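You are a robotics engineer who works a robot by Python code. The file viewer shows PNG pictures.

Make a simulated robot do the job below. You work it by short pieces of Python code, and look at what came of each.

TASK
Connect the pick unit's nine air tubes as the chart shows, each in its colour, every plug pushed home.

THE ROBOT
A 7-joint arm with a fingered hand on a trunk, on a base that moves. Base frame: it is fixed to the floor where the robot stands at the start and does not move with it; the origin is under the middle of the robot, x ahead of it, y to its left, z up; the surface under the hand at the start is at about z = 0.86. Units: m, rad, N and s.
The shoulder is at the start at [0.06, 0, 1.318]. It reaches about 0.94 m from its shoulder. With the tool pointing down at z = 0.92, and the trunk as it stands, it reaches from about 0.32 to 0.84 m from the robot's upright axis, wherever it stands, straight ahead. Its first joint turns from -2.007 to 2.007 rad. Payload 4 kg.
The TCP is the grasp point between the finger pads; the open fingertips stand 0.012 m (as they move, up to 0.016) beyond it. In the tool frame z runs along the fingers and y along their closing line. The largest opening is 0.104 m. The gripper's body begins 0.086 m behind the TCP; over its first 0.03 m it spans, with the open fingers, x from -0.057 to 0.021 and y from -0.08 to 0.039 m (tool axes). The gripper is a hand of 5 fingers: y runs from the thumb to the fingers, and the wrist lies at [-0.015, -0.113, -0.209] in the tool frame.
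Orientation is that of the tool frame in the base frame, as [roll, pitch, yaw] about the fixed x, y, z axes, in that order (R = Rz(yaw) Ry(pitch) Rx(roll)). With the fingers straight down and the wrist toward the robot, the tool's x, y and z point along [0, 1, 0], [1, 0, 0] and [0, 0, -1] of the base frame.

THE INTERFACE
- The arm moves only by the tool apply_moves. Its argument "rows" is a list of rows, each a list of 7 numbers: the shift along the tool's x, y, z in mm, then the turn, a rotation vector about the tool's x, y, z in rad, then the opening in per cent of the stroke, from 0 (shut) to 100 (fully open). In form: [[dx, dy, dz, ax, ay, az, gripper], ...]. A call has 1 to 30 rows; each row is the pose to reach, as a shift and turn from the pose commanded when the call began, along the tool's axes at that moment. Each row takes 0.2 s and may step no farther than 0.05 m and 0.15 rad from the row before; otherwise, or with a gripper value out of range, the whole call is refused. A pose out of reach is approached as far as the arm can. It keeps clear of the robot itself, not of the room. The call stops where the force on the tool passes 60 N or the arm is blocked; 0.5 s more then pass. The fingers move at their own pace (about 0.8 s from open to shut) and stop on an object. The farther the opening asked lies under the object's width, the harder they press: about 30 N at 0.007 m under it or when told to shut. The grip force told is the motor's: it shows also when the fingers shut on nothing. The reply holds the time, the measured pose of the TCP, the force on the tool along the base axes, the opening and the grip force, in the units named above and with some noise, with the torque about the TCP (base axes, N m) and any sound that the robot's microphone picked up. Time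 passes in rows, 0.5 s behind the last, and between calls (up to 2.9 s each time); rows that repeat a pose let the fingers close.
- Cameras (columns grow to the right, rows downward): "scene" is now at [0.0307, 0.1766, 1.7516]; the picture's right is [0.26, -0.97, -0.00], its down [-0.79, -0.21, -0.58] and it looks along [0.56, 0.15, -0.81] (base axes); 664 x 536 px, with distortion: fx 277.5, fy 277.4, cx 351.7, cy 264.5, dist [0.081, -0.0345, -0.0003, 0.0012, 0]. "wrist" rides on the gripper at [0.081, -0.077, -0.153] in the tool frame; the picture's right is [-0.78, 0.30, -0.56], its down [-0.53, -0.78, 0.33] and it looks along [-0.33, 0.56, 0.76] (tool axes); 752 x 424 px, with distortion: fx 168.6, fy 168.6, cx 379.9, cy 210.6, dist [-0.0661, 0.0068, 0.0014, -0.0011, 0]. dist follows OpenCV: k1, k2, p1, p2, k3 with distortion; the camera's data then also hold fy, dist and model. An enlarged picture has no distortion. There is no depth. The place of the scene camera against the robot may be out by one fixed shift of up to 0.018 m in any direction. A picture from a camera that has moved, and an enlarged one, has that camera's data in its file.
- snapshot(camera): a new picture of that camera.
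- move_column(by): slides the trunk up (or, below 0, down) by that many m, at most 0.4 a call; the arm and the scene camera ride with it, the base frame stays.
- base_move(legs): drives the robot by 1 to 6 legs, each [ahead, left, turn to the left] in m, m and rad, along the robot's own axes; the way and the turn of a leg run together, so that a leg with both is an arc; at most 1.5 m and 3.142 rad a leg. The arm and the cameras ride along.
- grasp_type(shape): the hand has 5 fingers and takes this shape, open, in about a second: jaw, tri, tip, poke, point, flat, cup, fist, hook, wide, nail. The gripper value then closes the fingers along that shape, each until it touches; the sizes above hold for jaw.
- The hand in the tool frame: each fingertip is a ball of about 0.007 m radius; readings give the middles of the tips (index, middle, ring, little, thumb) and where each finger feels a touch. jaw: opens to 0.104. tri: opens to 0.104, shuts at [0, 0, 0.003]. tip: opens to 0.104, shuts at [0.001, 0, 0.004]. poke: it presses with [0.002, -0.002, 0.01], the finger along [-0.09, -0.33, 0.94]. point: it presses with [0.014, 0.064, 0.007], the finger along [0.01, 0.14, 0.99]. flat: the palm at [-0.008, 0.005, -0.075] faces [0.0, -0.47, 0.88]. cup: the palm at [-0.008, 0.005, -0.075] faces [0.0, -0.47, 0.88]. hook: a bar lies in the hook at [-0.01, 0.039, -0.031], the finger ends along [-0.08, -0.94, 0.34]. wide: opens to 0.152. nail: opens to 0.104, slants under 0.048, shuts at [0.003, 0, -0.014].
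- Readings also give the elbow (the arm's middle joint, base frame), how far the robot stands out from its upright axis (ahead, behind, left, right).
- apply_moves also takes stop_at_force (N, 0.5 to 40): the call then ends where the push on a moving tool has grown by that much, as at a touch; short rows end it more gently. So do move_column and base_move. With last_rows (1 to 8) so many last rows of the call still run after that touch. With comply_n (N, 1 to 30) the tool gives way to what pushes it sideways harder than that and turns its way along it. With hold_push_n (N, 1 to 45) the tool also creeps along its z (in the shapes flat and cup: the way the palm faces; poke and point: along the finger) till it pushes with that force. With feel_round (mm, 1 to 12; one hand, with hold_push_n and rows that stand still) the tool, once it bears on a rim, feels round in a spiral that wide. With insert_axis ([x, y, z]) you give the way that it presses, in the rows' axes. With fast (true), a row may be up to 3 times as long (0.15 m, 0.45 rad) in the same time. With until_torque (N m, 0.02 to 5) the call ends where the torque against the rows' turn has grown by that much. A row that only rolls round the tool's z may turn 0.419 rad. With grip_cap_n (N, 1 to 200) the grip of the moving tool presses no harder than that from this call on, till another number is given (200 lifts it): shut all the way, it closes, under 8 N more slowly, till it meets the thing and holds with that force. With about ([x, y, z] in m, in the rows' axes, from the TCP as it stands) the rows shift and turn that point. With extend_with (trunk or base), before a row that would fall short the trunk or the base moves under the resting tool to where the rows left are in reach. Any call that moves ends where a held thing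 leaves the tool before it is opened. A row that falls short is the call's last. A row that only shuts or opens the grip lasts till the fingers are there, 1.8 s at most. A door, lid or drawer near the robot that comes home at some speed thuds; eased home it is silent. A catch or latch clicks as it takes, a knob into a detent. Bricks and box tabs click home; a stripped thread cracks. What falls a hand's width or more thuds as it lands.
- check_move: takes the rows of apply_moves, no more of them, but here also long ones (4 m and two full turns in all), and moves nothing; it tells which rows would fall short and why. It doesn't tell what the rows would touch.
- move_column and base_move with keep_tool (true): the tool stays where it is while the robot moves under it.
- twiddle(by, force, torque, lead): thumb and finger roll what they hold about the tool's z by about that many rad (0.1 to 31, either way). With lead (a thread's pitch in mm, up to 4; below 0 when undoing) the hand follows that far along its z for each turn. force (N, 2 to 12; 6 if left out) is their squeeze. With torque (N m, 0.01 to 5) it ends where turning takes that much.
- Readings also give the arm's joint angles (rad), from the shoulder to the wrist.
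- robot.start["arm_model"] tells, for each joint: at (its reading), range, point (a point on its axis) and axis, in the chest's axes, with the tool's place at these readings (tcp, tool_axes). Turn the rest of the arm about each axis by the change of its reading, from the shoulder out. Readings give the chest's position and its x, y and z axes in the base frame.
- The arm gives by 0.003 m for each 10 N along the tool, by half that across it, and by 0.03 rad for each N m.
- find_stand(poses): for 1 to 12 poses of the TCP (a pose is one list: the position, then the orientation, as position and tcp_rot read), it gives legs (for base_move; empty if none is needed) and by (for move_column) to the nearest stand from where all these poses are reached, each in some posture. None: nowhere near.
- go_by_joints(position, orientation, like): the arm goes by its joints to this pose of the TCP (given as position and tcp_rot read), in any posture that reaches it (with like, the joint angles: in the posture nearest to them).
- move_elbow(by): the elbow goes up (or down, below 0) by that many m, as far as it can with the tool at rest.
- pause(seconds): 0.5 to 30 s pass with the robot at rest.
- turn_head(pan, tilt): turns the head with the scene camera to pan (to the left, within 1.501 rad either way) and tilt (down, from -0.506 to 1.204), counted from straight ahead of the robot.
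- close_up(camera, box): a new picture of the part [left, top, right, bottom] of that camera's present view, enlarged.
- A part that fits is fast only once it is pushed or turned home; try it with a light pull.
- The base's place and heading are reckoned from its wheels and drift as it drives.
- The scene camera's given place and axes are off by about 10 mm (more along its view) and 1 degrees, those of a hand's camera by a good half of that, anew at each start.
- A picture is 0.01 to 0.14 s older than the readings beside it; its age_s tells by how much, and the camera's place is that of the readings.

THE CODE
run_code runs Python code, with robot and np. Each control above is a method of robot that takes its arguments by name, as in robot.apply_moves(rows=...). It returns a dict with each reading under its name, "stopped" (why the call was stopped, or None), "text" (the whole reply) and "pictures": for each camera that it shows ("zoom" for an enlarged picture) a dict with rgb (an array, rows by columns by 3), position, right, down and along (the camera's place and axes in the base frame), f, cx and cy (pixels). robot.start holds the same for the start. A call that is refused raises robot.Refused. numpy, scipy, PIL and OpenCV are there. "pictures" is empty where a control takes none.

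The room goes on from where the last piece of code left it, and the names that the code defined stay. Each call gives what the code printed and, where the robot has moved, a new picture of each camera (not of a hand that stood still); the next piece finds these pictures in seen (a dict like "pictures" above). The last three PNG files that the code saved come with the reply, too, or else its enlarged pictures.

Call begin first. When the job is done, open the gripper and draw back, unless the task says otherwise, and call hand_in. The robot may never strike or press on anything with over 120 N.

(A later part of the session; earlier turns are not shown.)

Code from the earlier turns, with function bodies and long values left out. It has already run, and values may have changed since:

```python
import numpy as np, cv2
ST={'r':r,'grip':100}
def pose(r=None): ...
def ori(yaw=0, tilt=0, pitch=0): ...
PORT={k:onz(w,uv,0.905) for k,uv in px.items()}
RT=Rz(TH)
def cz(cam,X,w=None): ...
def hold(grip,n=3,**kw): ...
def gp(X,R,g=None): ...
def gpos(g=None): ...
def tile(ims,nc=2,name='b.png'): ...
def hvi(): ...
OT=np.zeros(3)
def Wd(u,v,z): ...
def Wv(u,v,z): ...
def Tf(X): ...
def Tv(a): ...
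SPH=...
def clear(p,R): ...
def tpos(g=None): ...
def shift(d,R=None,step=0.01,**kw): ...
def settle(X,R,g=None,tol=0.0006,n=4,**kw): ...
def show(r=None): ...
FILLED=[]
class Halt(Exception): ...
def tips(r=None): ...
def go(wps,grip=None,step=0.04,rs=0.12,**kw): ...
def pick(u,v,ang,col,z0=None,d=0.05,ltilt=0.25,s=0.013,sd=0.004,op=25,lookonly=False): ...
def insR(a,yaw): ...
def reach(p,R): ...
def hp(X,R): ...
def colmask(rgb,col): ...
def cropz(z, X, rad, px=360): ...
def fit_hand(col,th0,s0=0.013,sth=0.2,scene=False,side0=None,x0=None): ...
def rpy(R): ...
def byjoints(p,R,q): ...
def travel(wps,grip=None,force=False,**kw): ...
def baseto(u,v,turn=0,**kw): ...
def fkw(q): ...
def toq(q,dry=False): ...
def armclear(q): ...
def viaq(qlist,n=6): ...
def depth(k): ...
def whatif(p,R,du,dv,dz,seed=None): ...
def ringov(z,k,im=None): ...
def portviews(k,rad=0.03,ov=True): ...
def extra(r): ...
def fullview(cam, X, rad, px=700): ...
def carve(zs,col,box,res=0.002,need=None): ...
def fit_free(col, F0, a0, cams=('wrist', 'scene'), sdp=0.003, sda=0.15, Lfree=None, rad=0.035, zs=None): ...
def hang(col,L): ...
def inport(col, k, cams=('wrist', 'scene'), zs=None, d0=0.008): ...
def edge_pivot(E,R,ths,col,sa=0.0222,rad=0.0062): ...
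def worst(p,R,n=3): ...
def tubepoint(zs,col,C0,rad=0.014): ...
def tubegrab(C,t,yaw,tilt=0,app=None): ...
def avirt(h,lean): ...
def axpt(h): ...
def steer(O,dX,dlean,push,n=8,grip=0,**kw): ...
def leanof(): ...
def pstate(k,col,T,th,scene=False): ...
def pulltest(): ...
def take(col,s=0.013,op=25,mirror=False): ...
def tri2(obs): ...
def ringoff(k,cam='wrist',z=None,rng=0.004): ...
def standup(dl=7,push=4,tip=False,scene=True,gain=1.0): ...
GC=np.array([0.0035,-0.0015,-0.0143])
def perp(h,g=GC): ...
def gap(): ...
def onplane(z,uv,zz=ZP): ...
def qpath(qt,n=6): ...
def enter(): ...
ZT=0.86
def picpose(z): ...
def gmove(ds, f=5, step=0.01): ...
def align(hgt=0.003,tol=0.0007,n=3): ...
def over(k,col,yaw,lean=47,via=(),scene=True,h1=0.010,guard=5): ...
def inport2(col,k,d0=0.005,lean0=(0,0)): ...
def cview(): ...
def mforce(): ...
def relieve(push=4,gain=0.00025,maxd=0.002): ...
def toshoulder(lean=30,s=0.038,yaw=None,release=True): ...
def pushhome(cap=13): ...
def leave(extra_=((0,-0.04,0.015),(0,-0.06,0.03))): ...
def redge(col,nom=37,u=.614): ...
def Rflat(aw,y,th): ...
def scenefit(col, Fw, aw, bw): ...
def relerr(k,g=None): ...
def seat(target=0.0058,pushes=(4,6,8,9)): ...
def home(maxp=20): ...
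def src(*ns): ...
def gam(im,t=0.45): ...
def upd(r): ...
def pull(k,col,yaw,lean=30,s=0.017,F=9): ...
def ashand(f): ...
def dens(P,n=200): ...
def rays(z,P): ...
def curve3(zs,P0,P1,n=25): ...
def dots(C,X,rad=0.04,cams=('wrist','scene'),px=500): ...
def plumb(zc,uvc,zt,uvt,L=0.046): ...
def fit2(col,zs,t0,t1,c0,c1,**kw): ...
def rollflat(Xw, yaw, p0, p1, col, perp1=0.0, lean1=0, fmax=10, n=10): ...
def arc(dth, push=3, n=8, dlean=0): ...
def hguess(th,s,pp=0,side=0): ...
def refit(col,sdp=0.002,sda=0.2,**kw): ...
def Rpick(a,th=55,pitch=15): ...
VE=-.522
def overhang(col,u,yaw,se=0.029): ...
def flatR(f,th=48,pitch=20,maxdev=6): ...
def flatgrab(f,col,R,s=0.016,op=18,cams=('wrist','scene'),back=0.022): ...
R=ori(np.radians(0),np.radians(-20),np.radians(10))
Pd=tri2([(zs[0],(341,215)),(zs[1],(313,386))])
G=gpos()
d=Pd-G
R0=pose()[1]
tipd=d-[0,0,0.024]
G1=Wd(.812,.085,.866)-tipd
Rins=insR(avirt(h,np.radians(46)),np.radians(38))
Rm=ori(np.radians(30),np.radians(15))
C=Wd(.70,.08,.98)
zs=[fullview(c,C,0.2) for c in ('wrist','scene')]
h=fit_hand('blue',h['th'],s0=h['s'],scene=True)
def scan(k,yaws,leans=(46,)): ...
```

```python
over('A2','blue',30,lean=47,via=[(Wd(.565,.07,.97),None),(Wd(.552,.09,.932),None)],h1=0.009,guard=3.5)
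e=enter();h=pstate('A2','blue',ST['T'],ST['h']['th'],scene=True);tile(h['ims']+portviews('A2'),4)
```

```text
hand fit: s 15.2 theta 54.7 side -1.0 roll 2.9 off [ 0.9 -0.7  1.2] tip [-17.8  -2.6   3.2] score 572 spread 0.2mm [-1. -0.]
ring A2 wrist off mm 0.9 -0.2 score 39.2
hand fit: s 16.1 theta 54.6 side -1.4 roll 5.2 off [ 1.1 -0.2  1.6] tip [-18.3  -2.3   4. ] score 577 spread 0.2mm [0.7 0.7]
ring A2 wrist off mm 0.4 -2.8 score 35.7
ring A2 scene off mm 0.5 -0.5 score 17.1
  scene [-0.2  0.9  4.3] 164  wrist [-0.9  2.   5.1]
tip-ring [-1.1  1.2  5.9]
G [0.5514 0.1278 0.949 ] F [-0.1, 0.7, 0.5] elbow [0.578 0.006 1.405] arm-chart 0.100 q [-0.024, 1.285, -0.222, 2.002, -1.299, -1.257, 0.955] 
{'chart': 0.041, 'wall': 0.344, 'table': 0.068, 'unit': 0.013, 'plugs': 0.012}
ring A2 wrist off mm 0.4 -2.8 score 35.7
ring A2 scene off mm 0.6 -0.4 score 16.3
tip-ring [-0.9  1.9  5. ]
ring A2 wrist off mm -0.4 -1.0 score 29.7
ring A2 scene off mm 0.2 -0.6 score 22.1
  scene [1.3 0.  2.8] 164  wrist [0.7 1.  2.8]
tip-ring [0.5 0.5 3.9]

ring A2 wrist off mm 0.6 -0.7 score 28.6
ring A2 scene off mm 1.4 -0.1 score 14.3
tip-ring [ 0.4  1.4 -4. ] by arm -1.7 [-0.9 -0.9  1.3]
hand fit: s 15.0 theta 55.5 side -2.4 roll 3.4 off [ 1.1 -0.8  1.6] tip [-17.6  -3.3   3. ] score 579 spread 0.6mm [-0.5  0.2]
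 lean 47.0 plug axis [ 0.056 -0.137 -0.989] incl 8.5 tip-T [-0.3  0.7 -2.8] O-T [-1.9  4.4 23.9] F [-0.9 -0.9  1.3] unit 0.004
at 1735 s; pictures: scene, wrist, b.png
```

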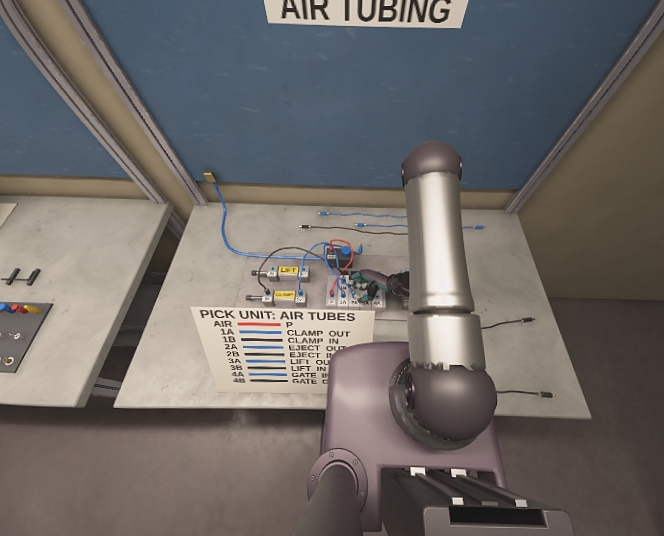

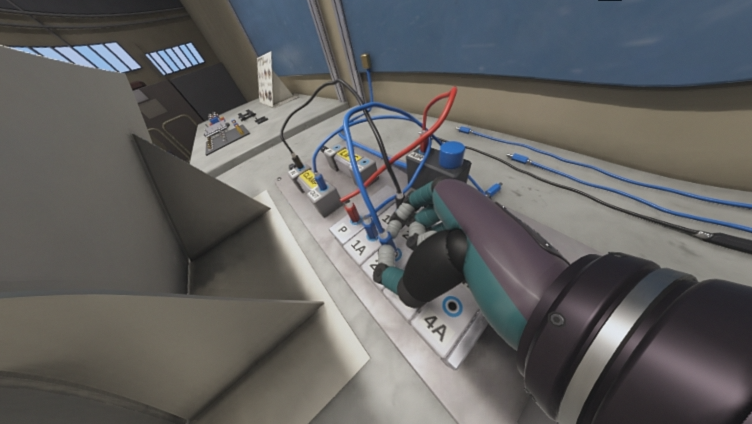

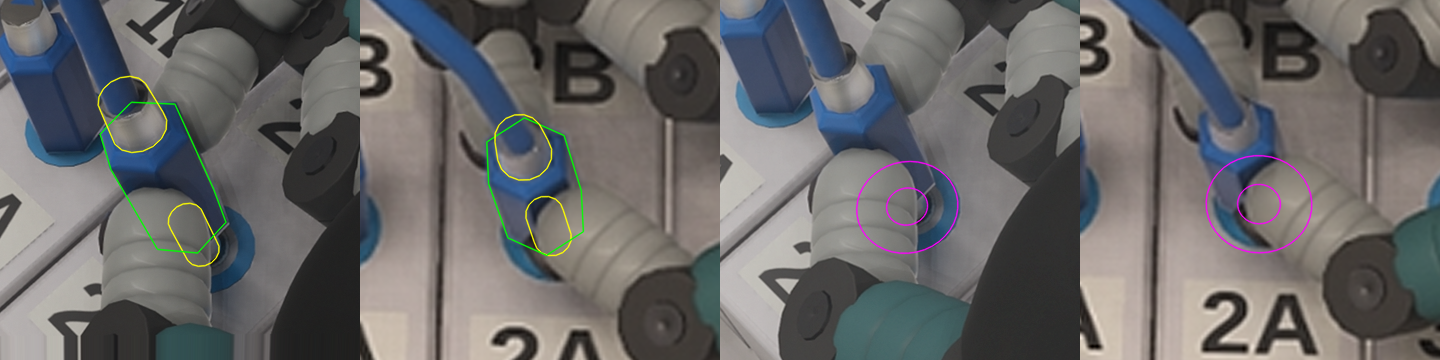

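```python
h=standup(dl=2,push=3,gain=.9);print(np.round(perp(h),4))
h=standup(dl=1,push=5,tip=True);print(np.round(perp(h),4))
h=seat(target=0.0065,pushes=(6,8,9,10));tile(h['ims']+portviews('A2',ov=False),4);tips()
```

```text
steer [ 1.7 -3.9  0. ]
None []
hand fit: s 16.4 theta 44.4 side -0.2 roll 2.3 off [1.6 0.2 1.6] tip [-14.7  -1.3   8.1] score 571 spread 1.9mm [-0.1 -1. ]
 lean 45.0 plug axis [ 0.01   0.017 -1.   ] incl 1.1 tip-T [ 1.9  0.9 -4. ] O-T [ 1.6  0.4 24.3] F [-0.4 -0.   2.6] unit 0.005
[0.0026 0.0167 0.0003]
steer [0.3 0.5 0. ]
None []
hand fit: s 15.9 theta 45.3 side -2.7 roll 0.9 off [1.6 0.8 1.6] tip [-14.6  -2.9   7.2] score 594 spread 0.5mm [1.3 0.5]
 lean 44.4 plug axis [-0.014 -0.026 -1.   ] incl 1.7 tip-T [-0.1 -1.6 -5. ] O-T [ 0.3 -0.8 22.9] F [-3.2  1.   4.8] unit 0.005
[ 0.0026  0.016  -0.0001]
6 tip-T [-0.   0.1 -7.8] F [-1.3  0.2  3.3] gap 24.0 gf 12.1
hand fit: s 15.3 theta 44.9 side -1.5 roll 1.6 off [1.6 0.6 1.6] tip [-14.   -2.5   6.9] score 632 spread 0.6mm [0.1 0.7]
 lean 44.4 plug axis [ 0.001 -0.009 -1.   ] incl 0.5 tip-T [ 0.2  0.5 -7.2] O-T [ 0.2  0.7 20.1] F [-0.6 -0.2  4.4] unit 0.003
[ 0.0025  0.0154 -0.0003]
w 0.0054 gf 12.1 F [-0.4, -0.5, 4.4] i [4.0, 9.6, -13.2] t [3.3, -14.3, -14.9] touch [3.3, 5.1, -11.2] [0.9, -8.2, -10.0]
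at 1740 s; pictures: scene, wrist, b.png
```

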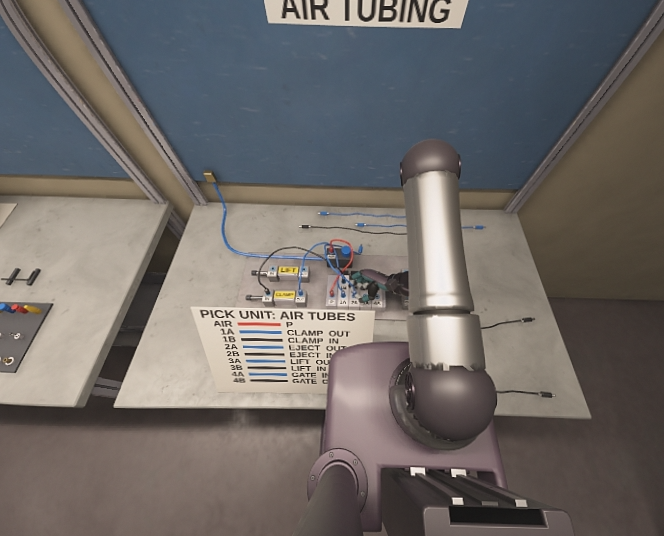

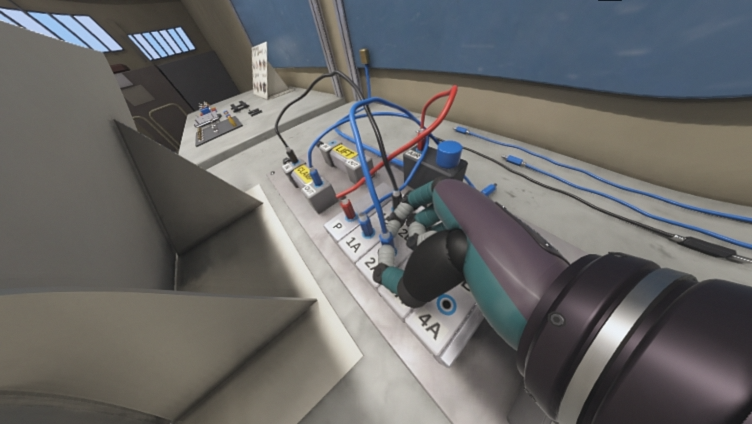

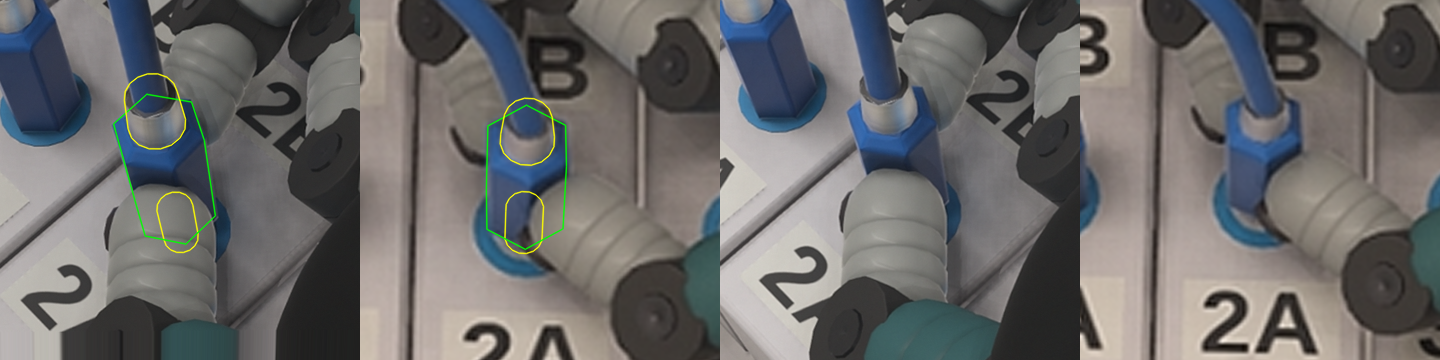

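```python
def toshoulder2(lean=36,yaw=None,s=0.0385):
    k,col=ST['k'],ST['col'];yaw=ST['yaw'] if yaw is None else yaw
    f=mforce();shift(np.array([f[0]*0.0002,f[1]*0.0002,0.0015]),step=0.003);hold(22,3)
    f=inport(col,k,d0=0.007);ims=f['ims'];d0=f['d']
    if d0<0.004: tile(ims,4);raise Halt('shallow')
    R=ori(np.radians(yaw),np.radians(lean));X=f['Fw']-s*f['aw'];c=clear(*gp(X,R,GC));print(c)
    if c['chart']<0.012: raise Halt('chart')
    G=gpos(GC);r=go([gp(np.array([X[0],X[1],G[2]+0.008]),pose()[1],GC),gp(X,R,GC)],step=0.006,stop_at_force=4)
    if r['stopped']: print(r['stopped'][:60])
    settle(X,R,g=GC,stop_at_force=3,n=2)
    f=inport(col,k,d0=d0);X2=f['Fw']-(s+f['d']-d0)*f['aw'];d=(X2-tpos(GC))*[0.6,0.6,0];d[2]=X[2]-tpos(GC)[2];print('corr',(Tv(d)*1000).round(1))
    if 0.0008<np.linalg.norm(d)<0.005: shift(d,step=0.002,stop_at_force=3)
    elif np.linalg.norm(d)>=0.005: tile(ims+f['ims'],4);raise Halt('shoulder off')
    tile(ims+f['ims'],4,'a.png');return f
f=toshoulder2(lean=38,yaw=32);ok=pushhome();print(ok);show()
```

```text
A2 depth 4.9 mm, top leans u 0.9 v 0.8 deg, roll -1, off [ 0.8 -0.3] score 628
{'chart': 0.031, 'wall': 0.34, 'table': 0.089, 'unit': 0.034, 'plugs': 0.015}
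A2 depth 7.0 mm, top leans u 2.7 v 0.5 deg, roll -2, off [ 0.3 -0.4] score 422
corr [ 1.1  0.1 -0.5]
w 0.0001 gf 13.2 F [-0.7, -0.3, -0.3] i [4.8, 4.0, -14.0] t [3.7, -10.4, -14.2] touch None None 
gap 14.443337564427413
4 None [] gap 14.4 [ 1.5  1.6 44.7] [0.4 0.6 4.2]
8 None [] gap 14.4 [ 2.8  1.2 43.4] [-0.7  0.9  5.7]
12 None [] gap 14.4 [ 3.6  1.  38.6] [ 0.1 -0.5  6.9]
15 None [] gap 13.9 [ 2.7  0.4 37.4] [-0.6  0.2 11.4]
  !! 1753.0 heard: snap
18 None ['heard: snap'] gap 13.9 [ 2.1  0.1 34.2] [ 0.2 -0.6 10. ]
w 0.0007 gf 12.7 F [0.5, -0.4, 10.0] i [5.4, 3.6, -15.4] t [3.0, -10.1, -16.1] touch None [-1.1, -7.3, -8.6] 
True
G [0.5557 0.1271 0.9504] F [0.5, -0.4, 10.0] elbow [0.568 0.029 1.431] arm-chart 0.089 q [-0.096, 1.203, -0.241, 2.059, -1.23, -1.141, 0.873]
at 1753 s; pictures: scene, wrist, a.png, b.png
```

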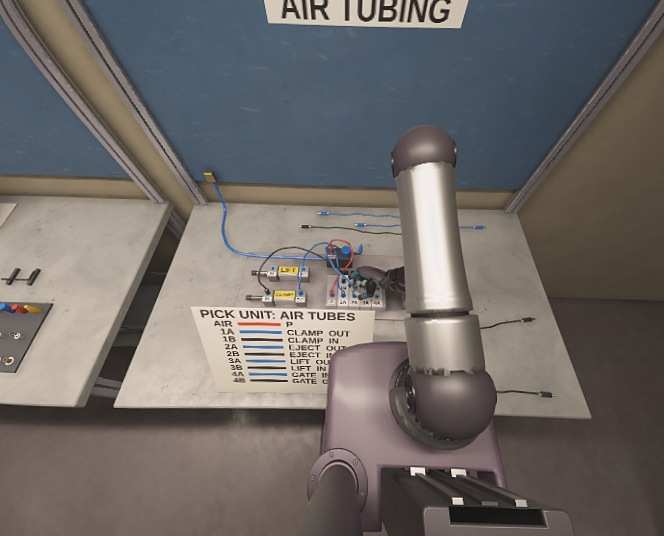

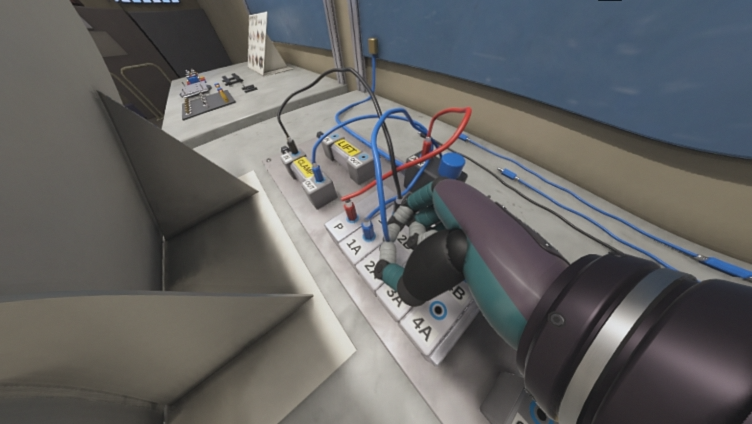

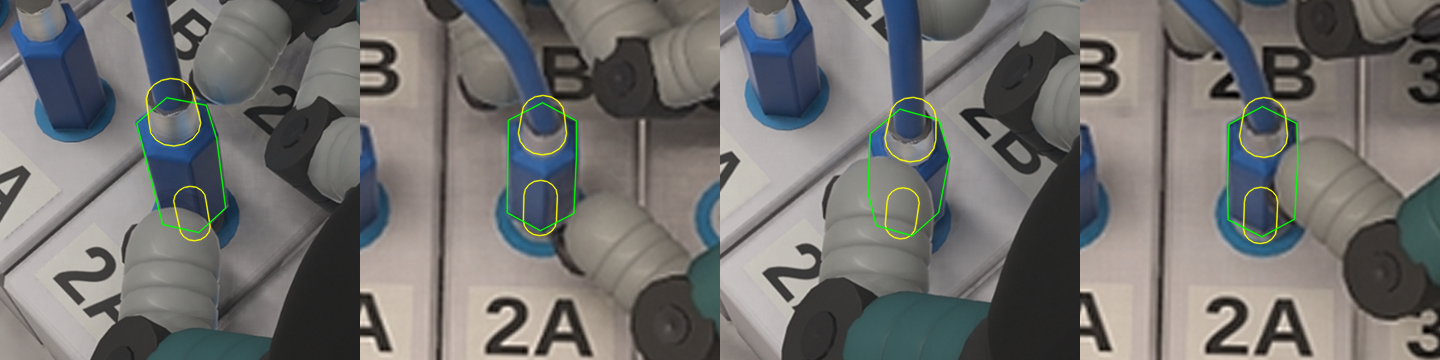

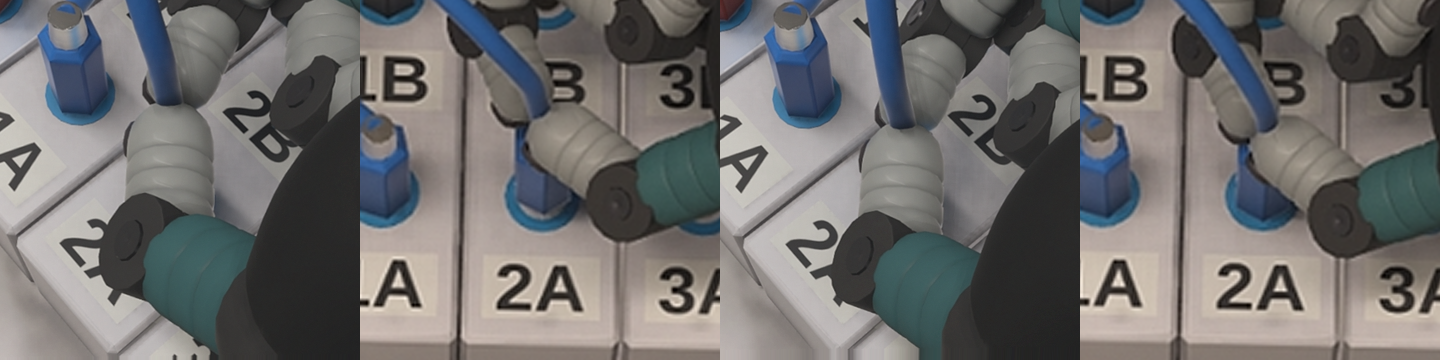

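```python
leave(extra_=((0.01,-0.04,0.01),(0.01,-0.05,0.04),(0,-0.03,0.08)))
print(FILLED)
C=Wd(.66,.15,.95);z0_=fullview('scene',C,0.2)
travel([gp(Wd(.52,-.30,1.05),ori(np.radians(10),np.radians(15)))],step=0.03);show()
z1=fullview('scene',C,0.2);z2_=fullview('wrist',Wd(.42,-.28,ZT),0.22);tile([gam(z1['rgb'],.5),gam(z2_['rgb'],.5)])
```

```text
G [ 0.586  -0.0128  1.0843] F [-0.4, 0.6, 0.6] elbow [ 0.512 -0.019  1.529] arm-chart 0.220 q [0.066, 0.878, -0.543, 2.009, -1.742, -1.342, 1.206] 
['AIR', 'P', 'CO', 'A1', 'CI', 'B1', 'A2']
G [ 0.5213 -0.2996  1.0476] F [-0.3, -0.4, -0.4] elbow [ 0.497 -0.16   1.487] arm-chart 0.223 q [0.55, 1.03, -0.759, 1.82, -1.646, -1.326, 0.913]
at 1770 s; pictures: scene, wrist, b.png
```

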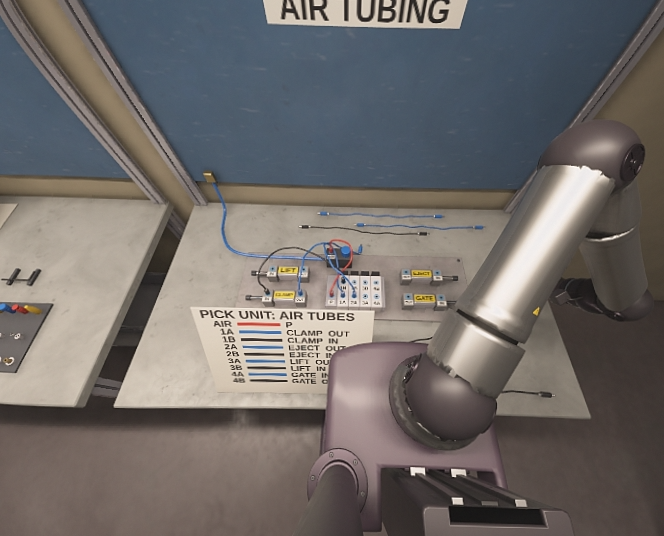

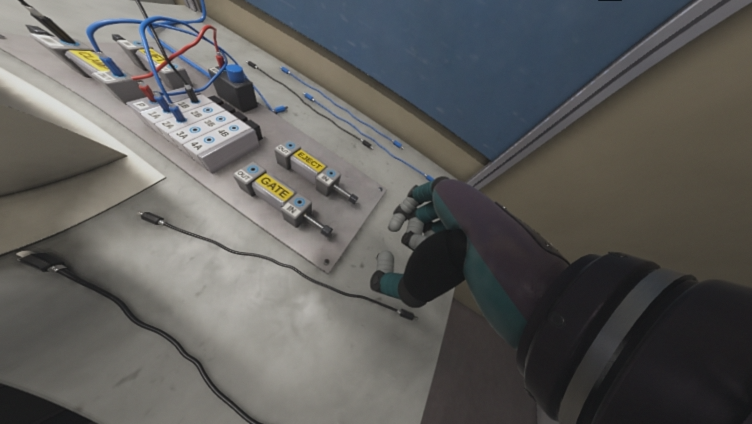

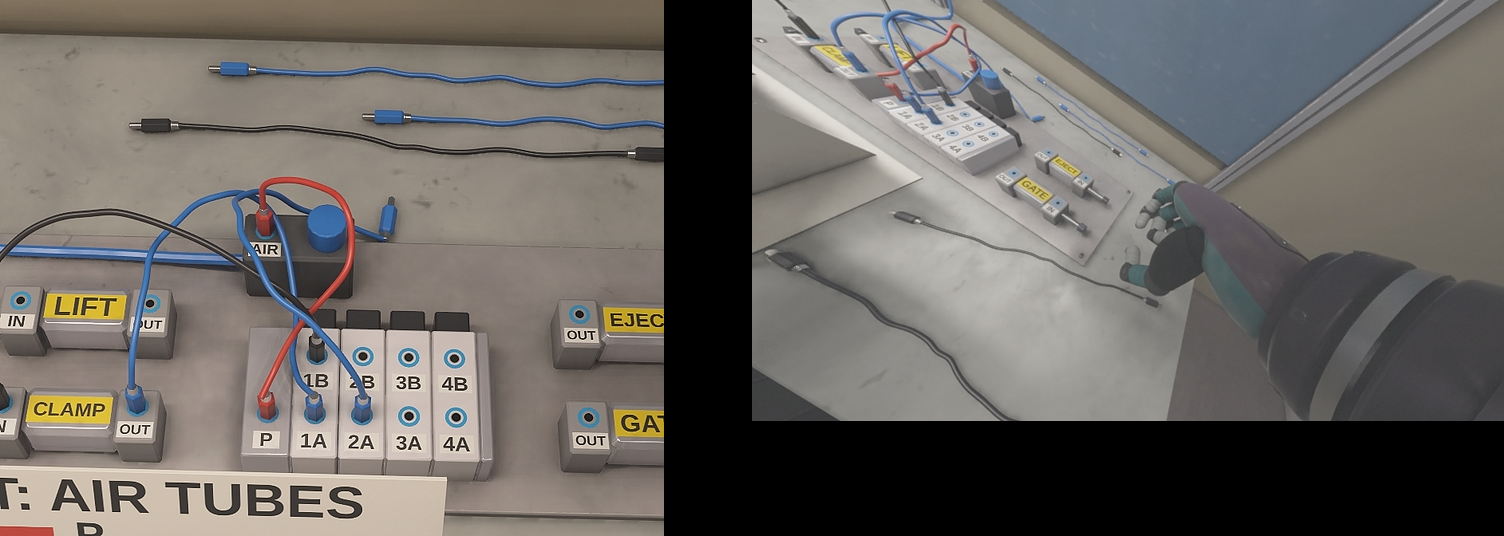

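```python
upd(robot.move_elbow(by=0.15))
pick(.507,-.43,-85,'black',lookonly=True,sd=0.006);show();F,a,b=ST['lk'];print(Tf(F),Tv(a))
```

```text
fit mid [ 0.5058 -0.4299  0.866 ] ang -82.9 el 0.0 score 0.96 324
G [ 0.4843 -0.4197  0.9107] F [0.0, 0.6, -0.7] elbow [ 0.358 -0.32   1.4  ] arm-chart 0.223 q [1.215, 1.3, -0.131, 1.33, -2.059, -0.955, 1.028] 
[ 0.5074 -0.4428  0.866 ] [ 0.1231 -0.9924  0.    ]
at 1774 s; pictures: scene, wrist, b.png
```

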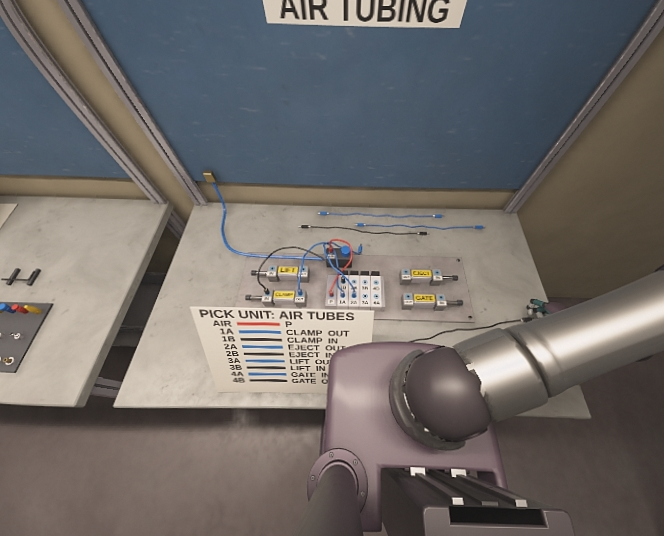

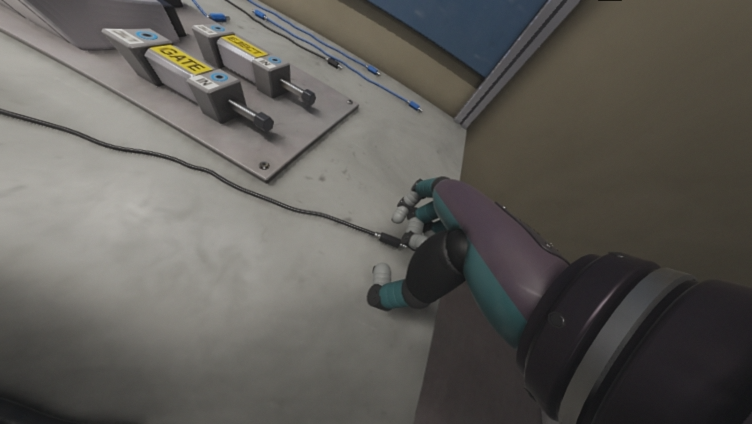

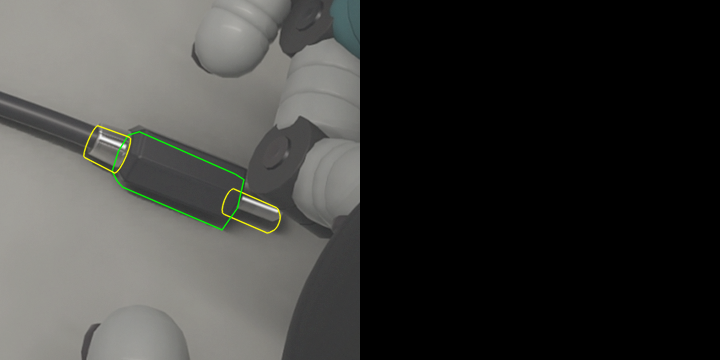

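```python
ims=take('black');h=ST['h'];print(np.round(perp(h),4))
gmove([(0,0,0.012)],f=4);O=axpt(h)
travel([gp(Wd(.57,VE-.012,.895),ori(np.radians(15),np.radians(25)),O)],step=0.015,stop_at_force=4);show();C=tpos(O)
tile(ims+[hvi(),gam(cropz(cz('scene',C),C,0.05)['rgb'])],4)
```

```text
w 0.0079 gf 5.0 F [-1.2, -0.8, 4.2] i [3.4, 7.6, -12.5] t [4.0, -15.8, -15.4] touch [3.8, 4.6, -11.0] [3.7, -11.2, -12.4] 
G-C [-0.9  0.6  1.1]
w 0.0041 gf 5.0 F [0.7, 0.6, 0.6] i [4.3, 7.1, -11.1] t [2.7, -15.0, -14.8] touch [3.2, 2.4, -8.8] [1.5, -10.6, -8.8] 
w 0.0031 gf 8.1 F [0.5, 0.5, 0.0] i [6.2, 7.2, -11.9] t [2.6, -15.3, -14.1] touch [4.1, 2.4, -8.9] [6.4, -10.3, -9.5] 
hand fit: s 13.1 theta 92.0 side 3.8 roll 31.2 off [-0.1 -0.7  3. ] tip [-20.8  -3.  -10.9] score 456 spread 0.7mm 
[ 0.0043  0.012  -0.0031]
Traceback (most recent call last):
  File "code291", line 3, in <module>
    travel([gp(Wd(.57,VE-.012,.895),ori(np.radians(15),np.radians(25)),O)],step=0.015,stop_at_force=4);show();C=tpos(O)
    ~~~~~~^^^^^^^^^^^^^^^^^^^^^^^^^^^^^^^^^^^^^^^^^^^^^^^^^^^^^^^^^^^^^^^^^^^^^^^^^^^^^^^^^^^^^^^^^^^^
Halt: would fall short: row 1 (row 1: the arm is stretched; short by 0.025 m and 0.087 rad; no clear posture reaches the last pose from here; it does with the base 0.0 m ahead and -0.1 to the left and the trunk moved by -0.15; it does with the tool turned by [-0.367, -0.384, 0.0] rad about the base axes; with extend_with the robot looks for a place from which the rows are in reach)
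at 1788 s; pictures: scene, wrist, b.png
```

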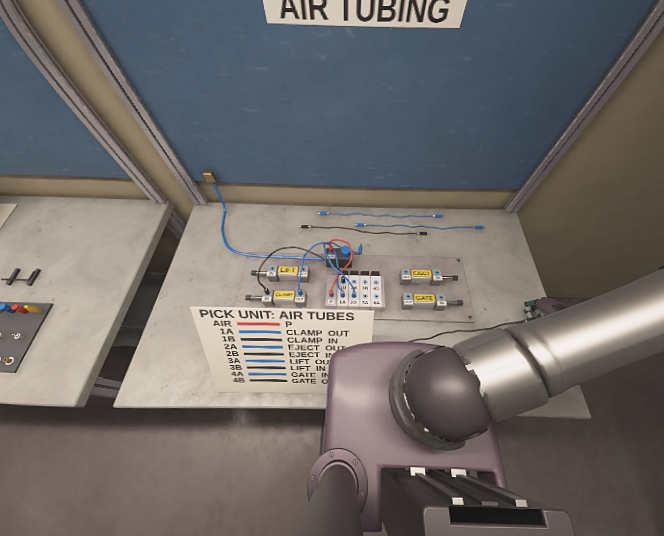

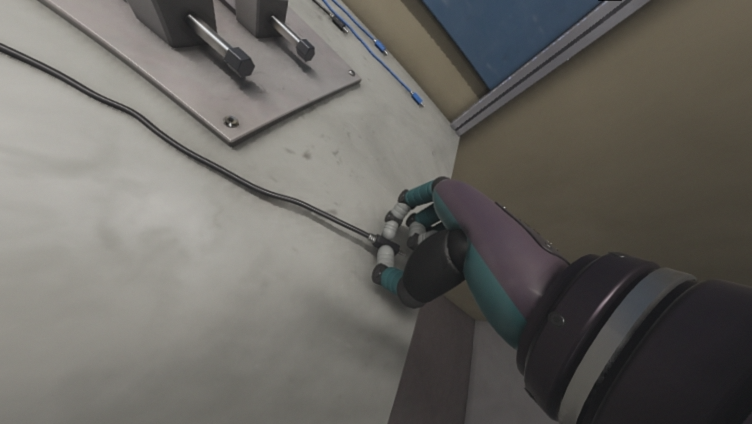

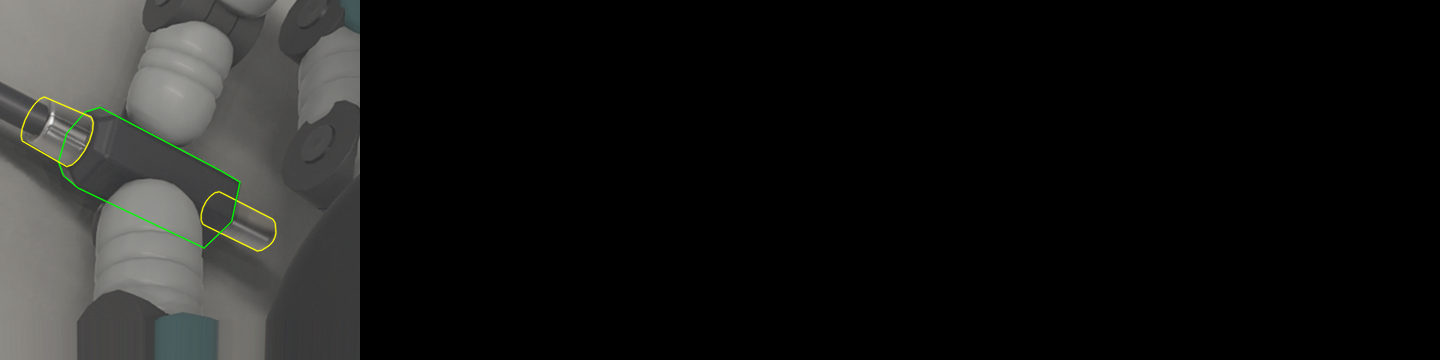

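```python
travel([gp(Wd(.53,-.47,.885),ori(np.radians(-20),0),O)],step=0.015,stop_at_force=4);im1=hvi();im2=gam(cropz(cz('wrist',tpos(O)),tpos(O),0.05)['rgb'])
travel([gp(Wd(.565,VE-.016,.876),ori(np.radians(8),0),O)],step=0.015,stop_at_force=4);show();C=tpos(O)
h=fit_hand('black',h['th'],s0=h['s']);ST['h']=h
tile([im1,im2,h['im'],gam(cropz(cz('scene',C),C,0.05)['rgb'])],4)
```

```text
G [ 0.5701 -0.5387  0.8807] F [0.8, 0.6, 0.0] elbow [ 0.39  -0.322  1.309] arm-chart 0.222 q [1.134, 1.559, -0.183, 0.763, -2.056, -0.935, 1.148] 
hand fit: s 14.4 theta 91.9 side 1.7 roll 29.5 off [-0.2 -0.9  4.5] tip [-21.4  -3.3  -9.4] score 356 spread 0.0mm
at 1794 s; pictures: scene, wrist, b.png
```

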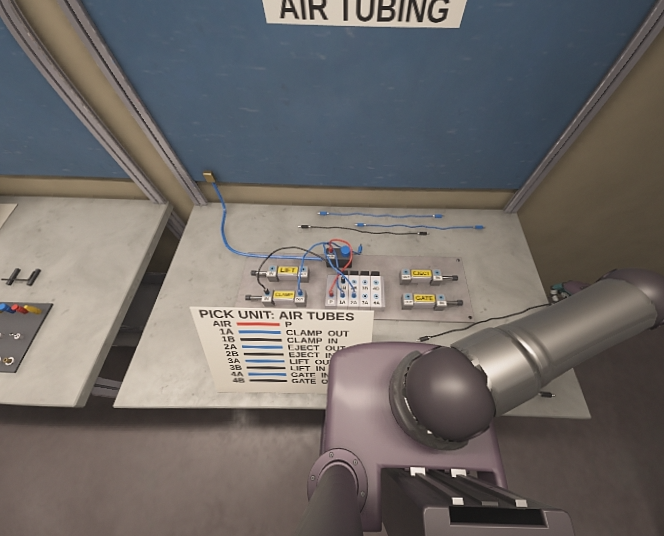

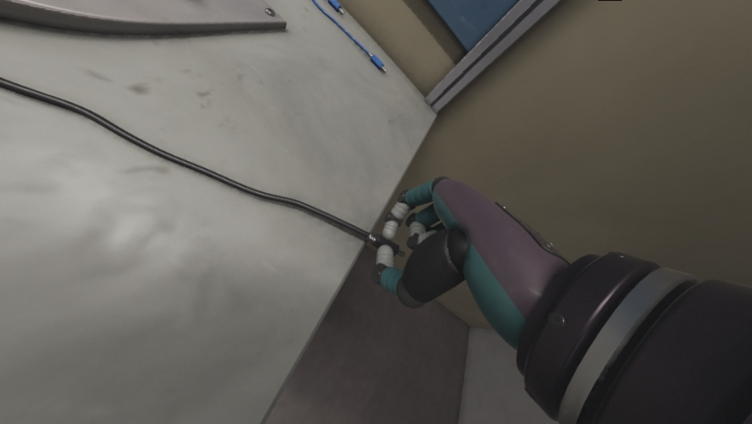

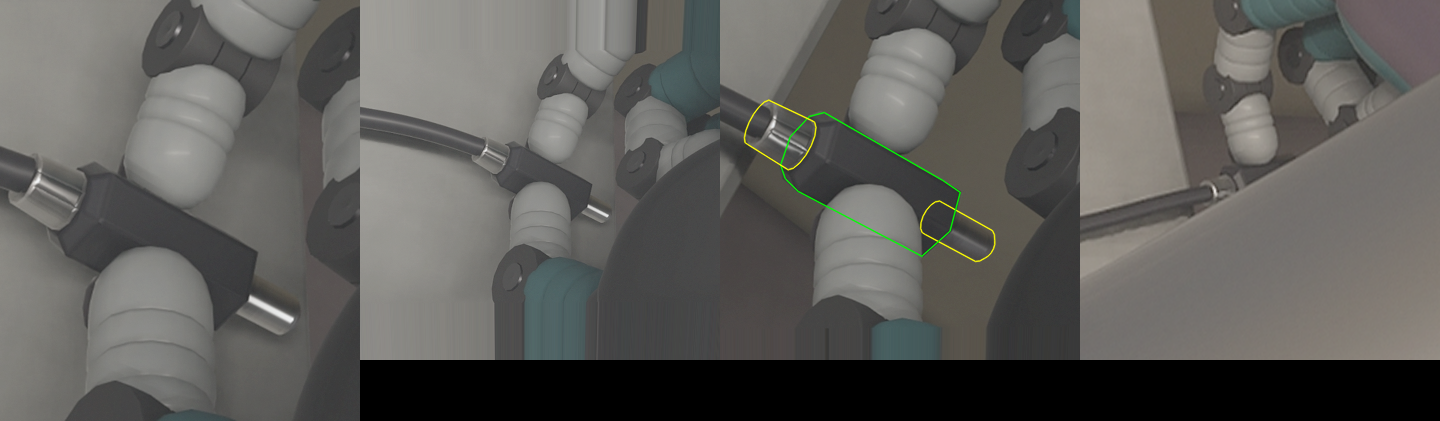

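```python
O=axpt(h);travel([gp(Wd(.63,VE-.016,.876),ori(np.radians(10),0),O)],step=0.015,stop_at_force=4)
FP=overhang('black',.63,10);show()
```

```text
stopped in row 6: th [ 0.8 -1.   1.5]
free fit: tip [ 0.6365 -0.5586  0.8659] axis [ 0.35 -0.93  0.07] Lfree 36.0 score 566 spread 0.7
F [ 0.6323 -0.5474  0.8651] a [ 0.351 -0.934  0.068] b [0.5  0.25 0.83]
G [ 0.6339 -0.5375  0.892 ] F [0.4, -0.1, 0.6] elbow [ 0.415 -0.307  1.273] arm-chart 0.218 q [1.051, 1.66, -0.258, 0.489, -2.077, -1.04, 1.379]
at 1804 s; pictures: scene, wrist, b.png
```

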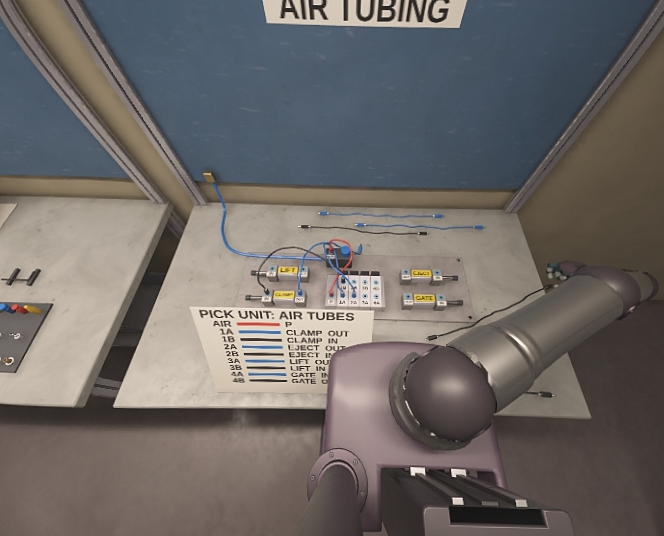

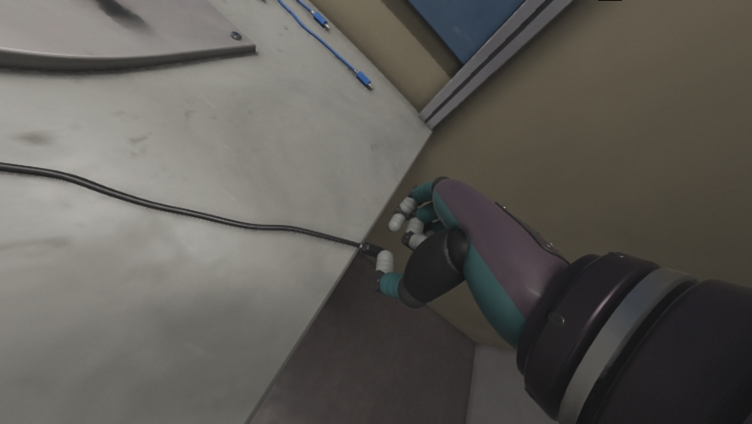

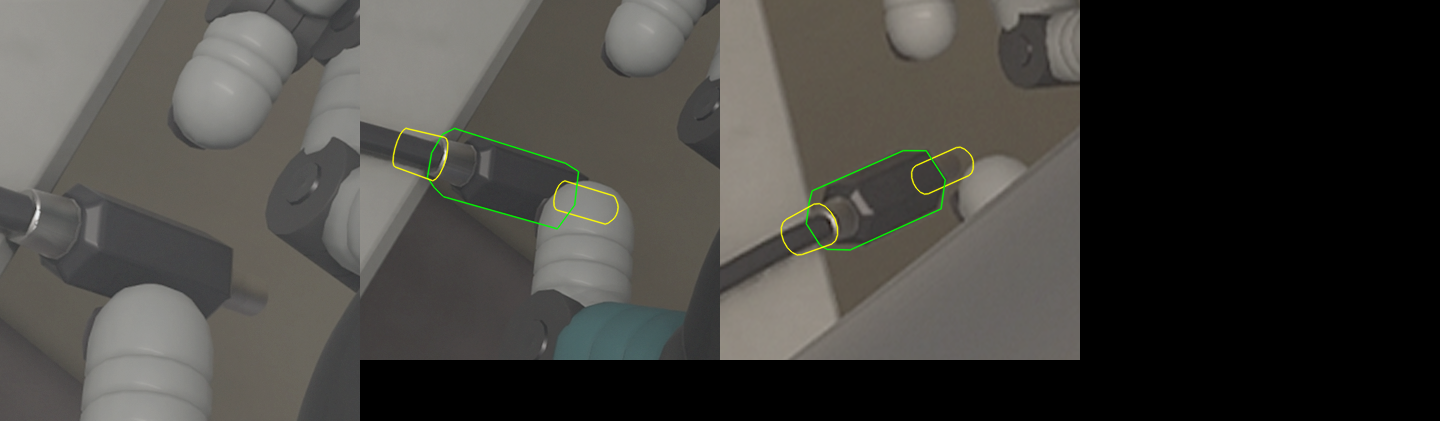

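```python
gmove([(0.0,0.012,0.004)],f=4)
C=FP['Fw']-0.005*FP['aw']
z2=[cropz(cz(c,C),C,0.035,px=600) for c in ('wrist','scene')]
tile([gam(z['rgb'],0.55) for z in z2],2)
```

```text
at 1805 s; pictures: scene, wrist, b.png
```

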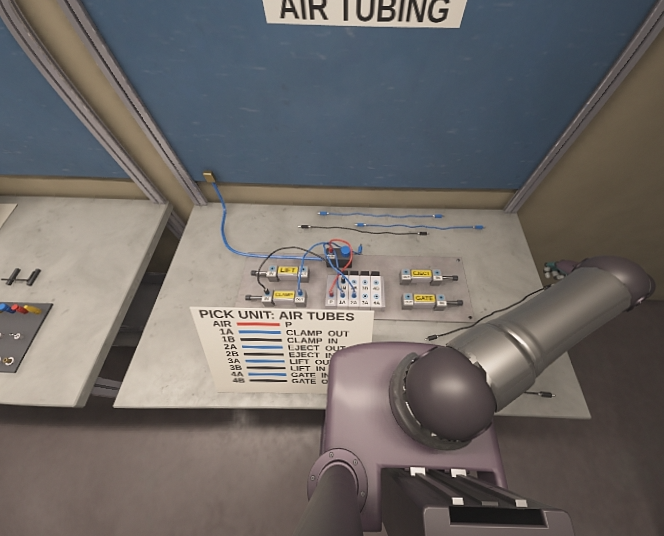

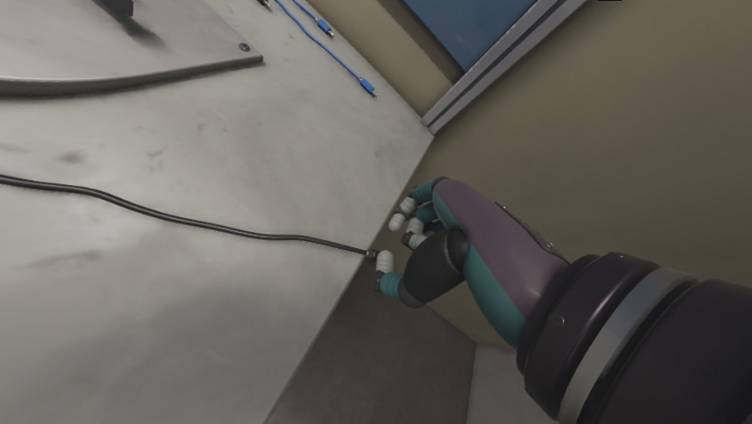

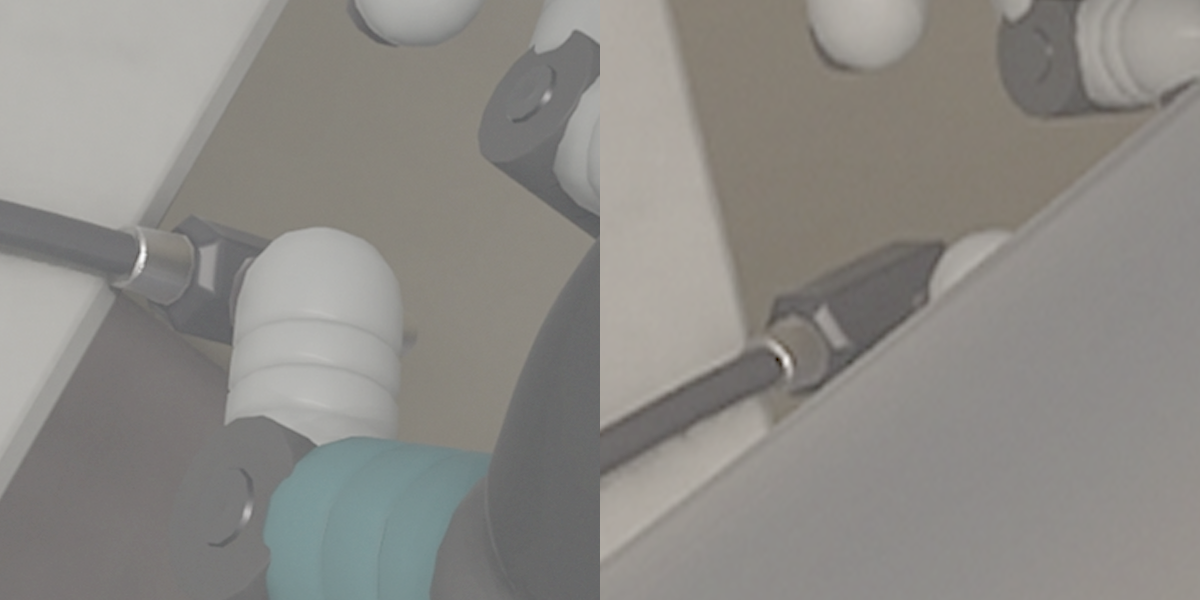

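```python
gmove([(-0.012,-0.02,0.0)],f=4);hold(40,3)
z2=[cropz(cz(c,C),C,0.035,px=600) for c in ('wrist','scene')]
tile([gam(z['rgb'],0.5) for z in z2],2);show()
```

```text
G [ 0.6222 -0.5452  0.8974] F [-0.3, -0.7, 0.8] elbow [ 0.41  -0.31   1.275] arm-chart 0.218 q [1.068, 1.655, -0.271, 0.487, -2.072, -1.061, 1.368]
at 1807 s; pictures: scene, wrist, b.png
```

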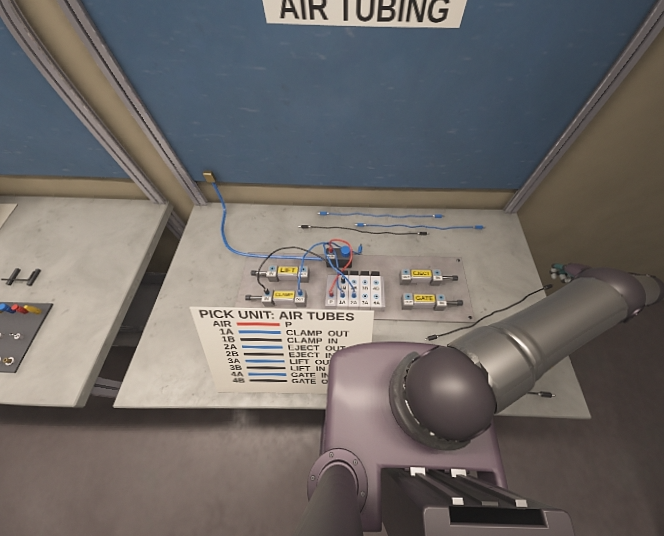

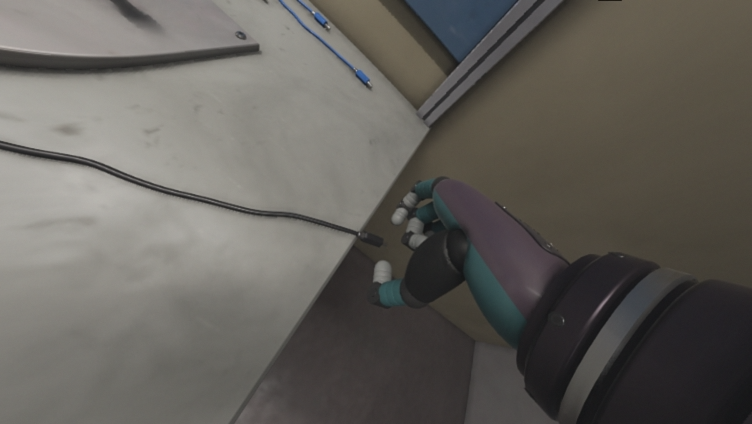

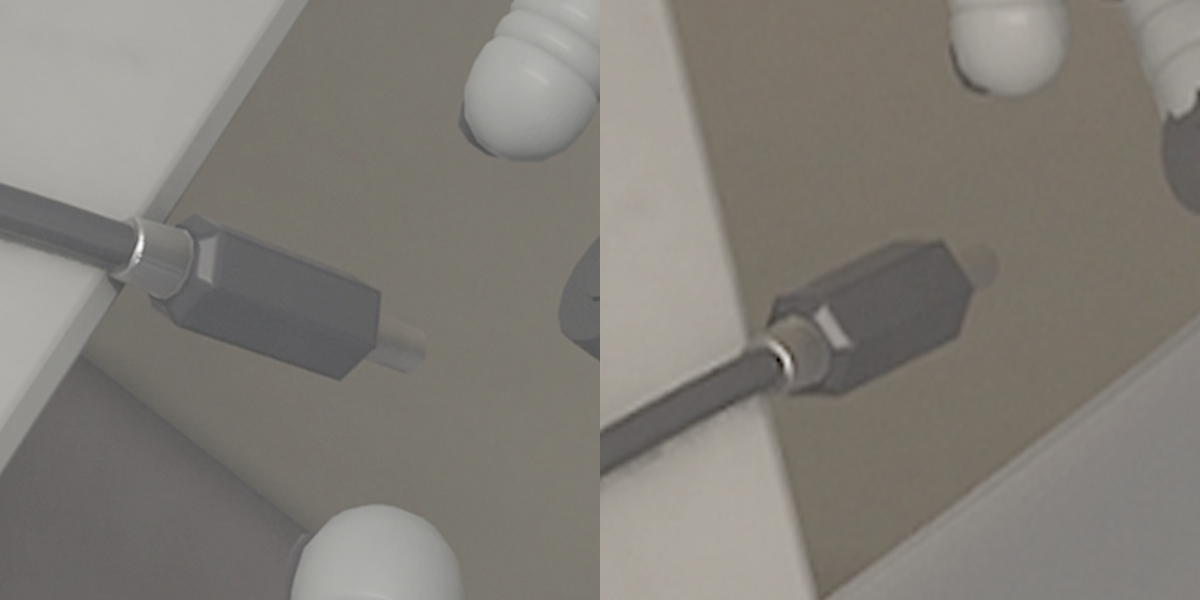

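```python
if '_colmask0' not in globals(): _colmask0=colmask
NOMASK=[False]
def colmask(im,col):
    m=_colmask0(im,col)
    return m*0 if NOMASK[0] and col=='black' else m
NOMASK[0]=True
FP=fit2('black',z2,(415,352),(385,264),(128,248),(172,365))
```

```text
tip [ 0.6391 -0.5617  0.8579] collar [ 0.6216 -0.5222  0.8649] len 43.9
free fit: tip [ 0.64   -0.5623  0.8564] axis [ 0.41 -0.9  -0.17] Lfree 39.4 score 393 spread 0.9
F [ 0.6351 -0.5516  0.8585] a [ 0.407 -0.897 -0.174] b [0.55 0.09 0.83]
at 1807 s; pictures: b.png
```

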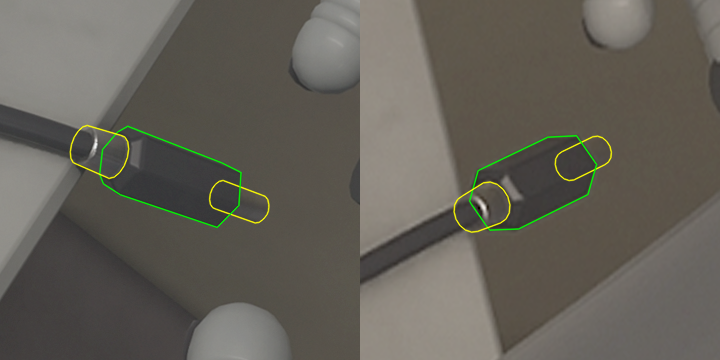

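```python
def edgeclear(p,R):
    P=(SPH[:,:3]@R.T+p-OT)@RT;d=np.sqrt(np.maximum(VE-P[:,1],0)**2+np.maximum(P[:,2]-ZT,0)**2)-SPH[:,3];i=np.argsort(d)[:2];return [(int(j),round(float(d[j]),4)) for j in i]
for th in (48,56):
  for pitch in (20,10,-20):
    for s in (0.016,0.013):
        R=flatR(FP,th,pitch,maxdev=14);P=gp(FP['Fw']-s*FP['aw'],R,GC);print('  ',th,pitch,s,edgeclear(*P),'%.3f'%reach(*P))
```

```text
flat pitch 32, used 20
   48 20 0.016 [(2, -0.0075), (3, -0.0067)] 0.617
flat pitch 32, used 20
   48 20 0.013 [(3, -0.0072), (2, -0.0071)] 0.620
flat pitch 32, used 18
   48 10 0.016 [(2, -0.0075), (3, -0.005)] 0.617
flat pitch 32, used 18
   48 10 0.013 [(2, -0.007), (3, -0.0055)] 0.620
flat pitch -28, used -20
   48 -20 0.016 [(0, 0.0046), (2, 0.0073)] 0.634
flat pitch -28, used -20
   48 -20 0.013 [(0, 0.0065), (2, 0.0074)] 0.637
flat pitch 32, used 20
   56 20 0.016 [(2, -0.0075), (3, -0.005)] 0.637
flat pitch 32, used 20
   56 20 0.013 [(2, -0.0069), (3, -0.0055)] 0.640
flat pitch 32, used 18
   56 10 0.016 [(2, -0.0075), (3, -0.0033)] 0.637
flat pitch 32, used 18
   56 10 0.013 [(2, -0.0069), (3, -0.0038)] 0.640
flat pitch -28, used -20
   56 -20 0.016 [(0, 0.0045), (2, 0.0075)] 0.651
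flat pitch -28, used -20
   56 -20 0.013 [(0, 0.0064), (2, 0.0076)] 0.654
at 1807 s; pictures: none, as the robot has not moved
```

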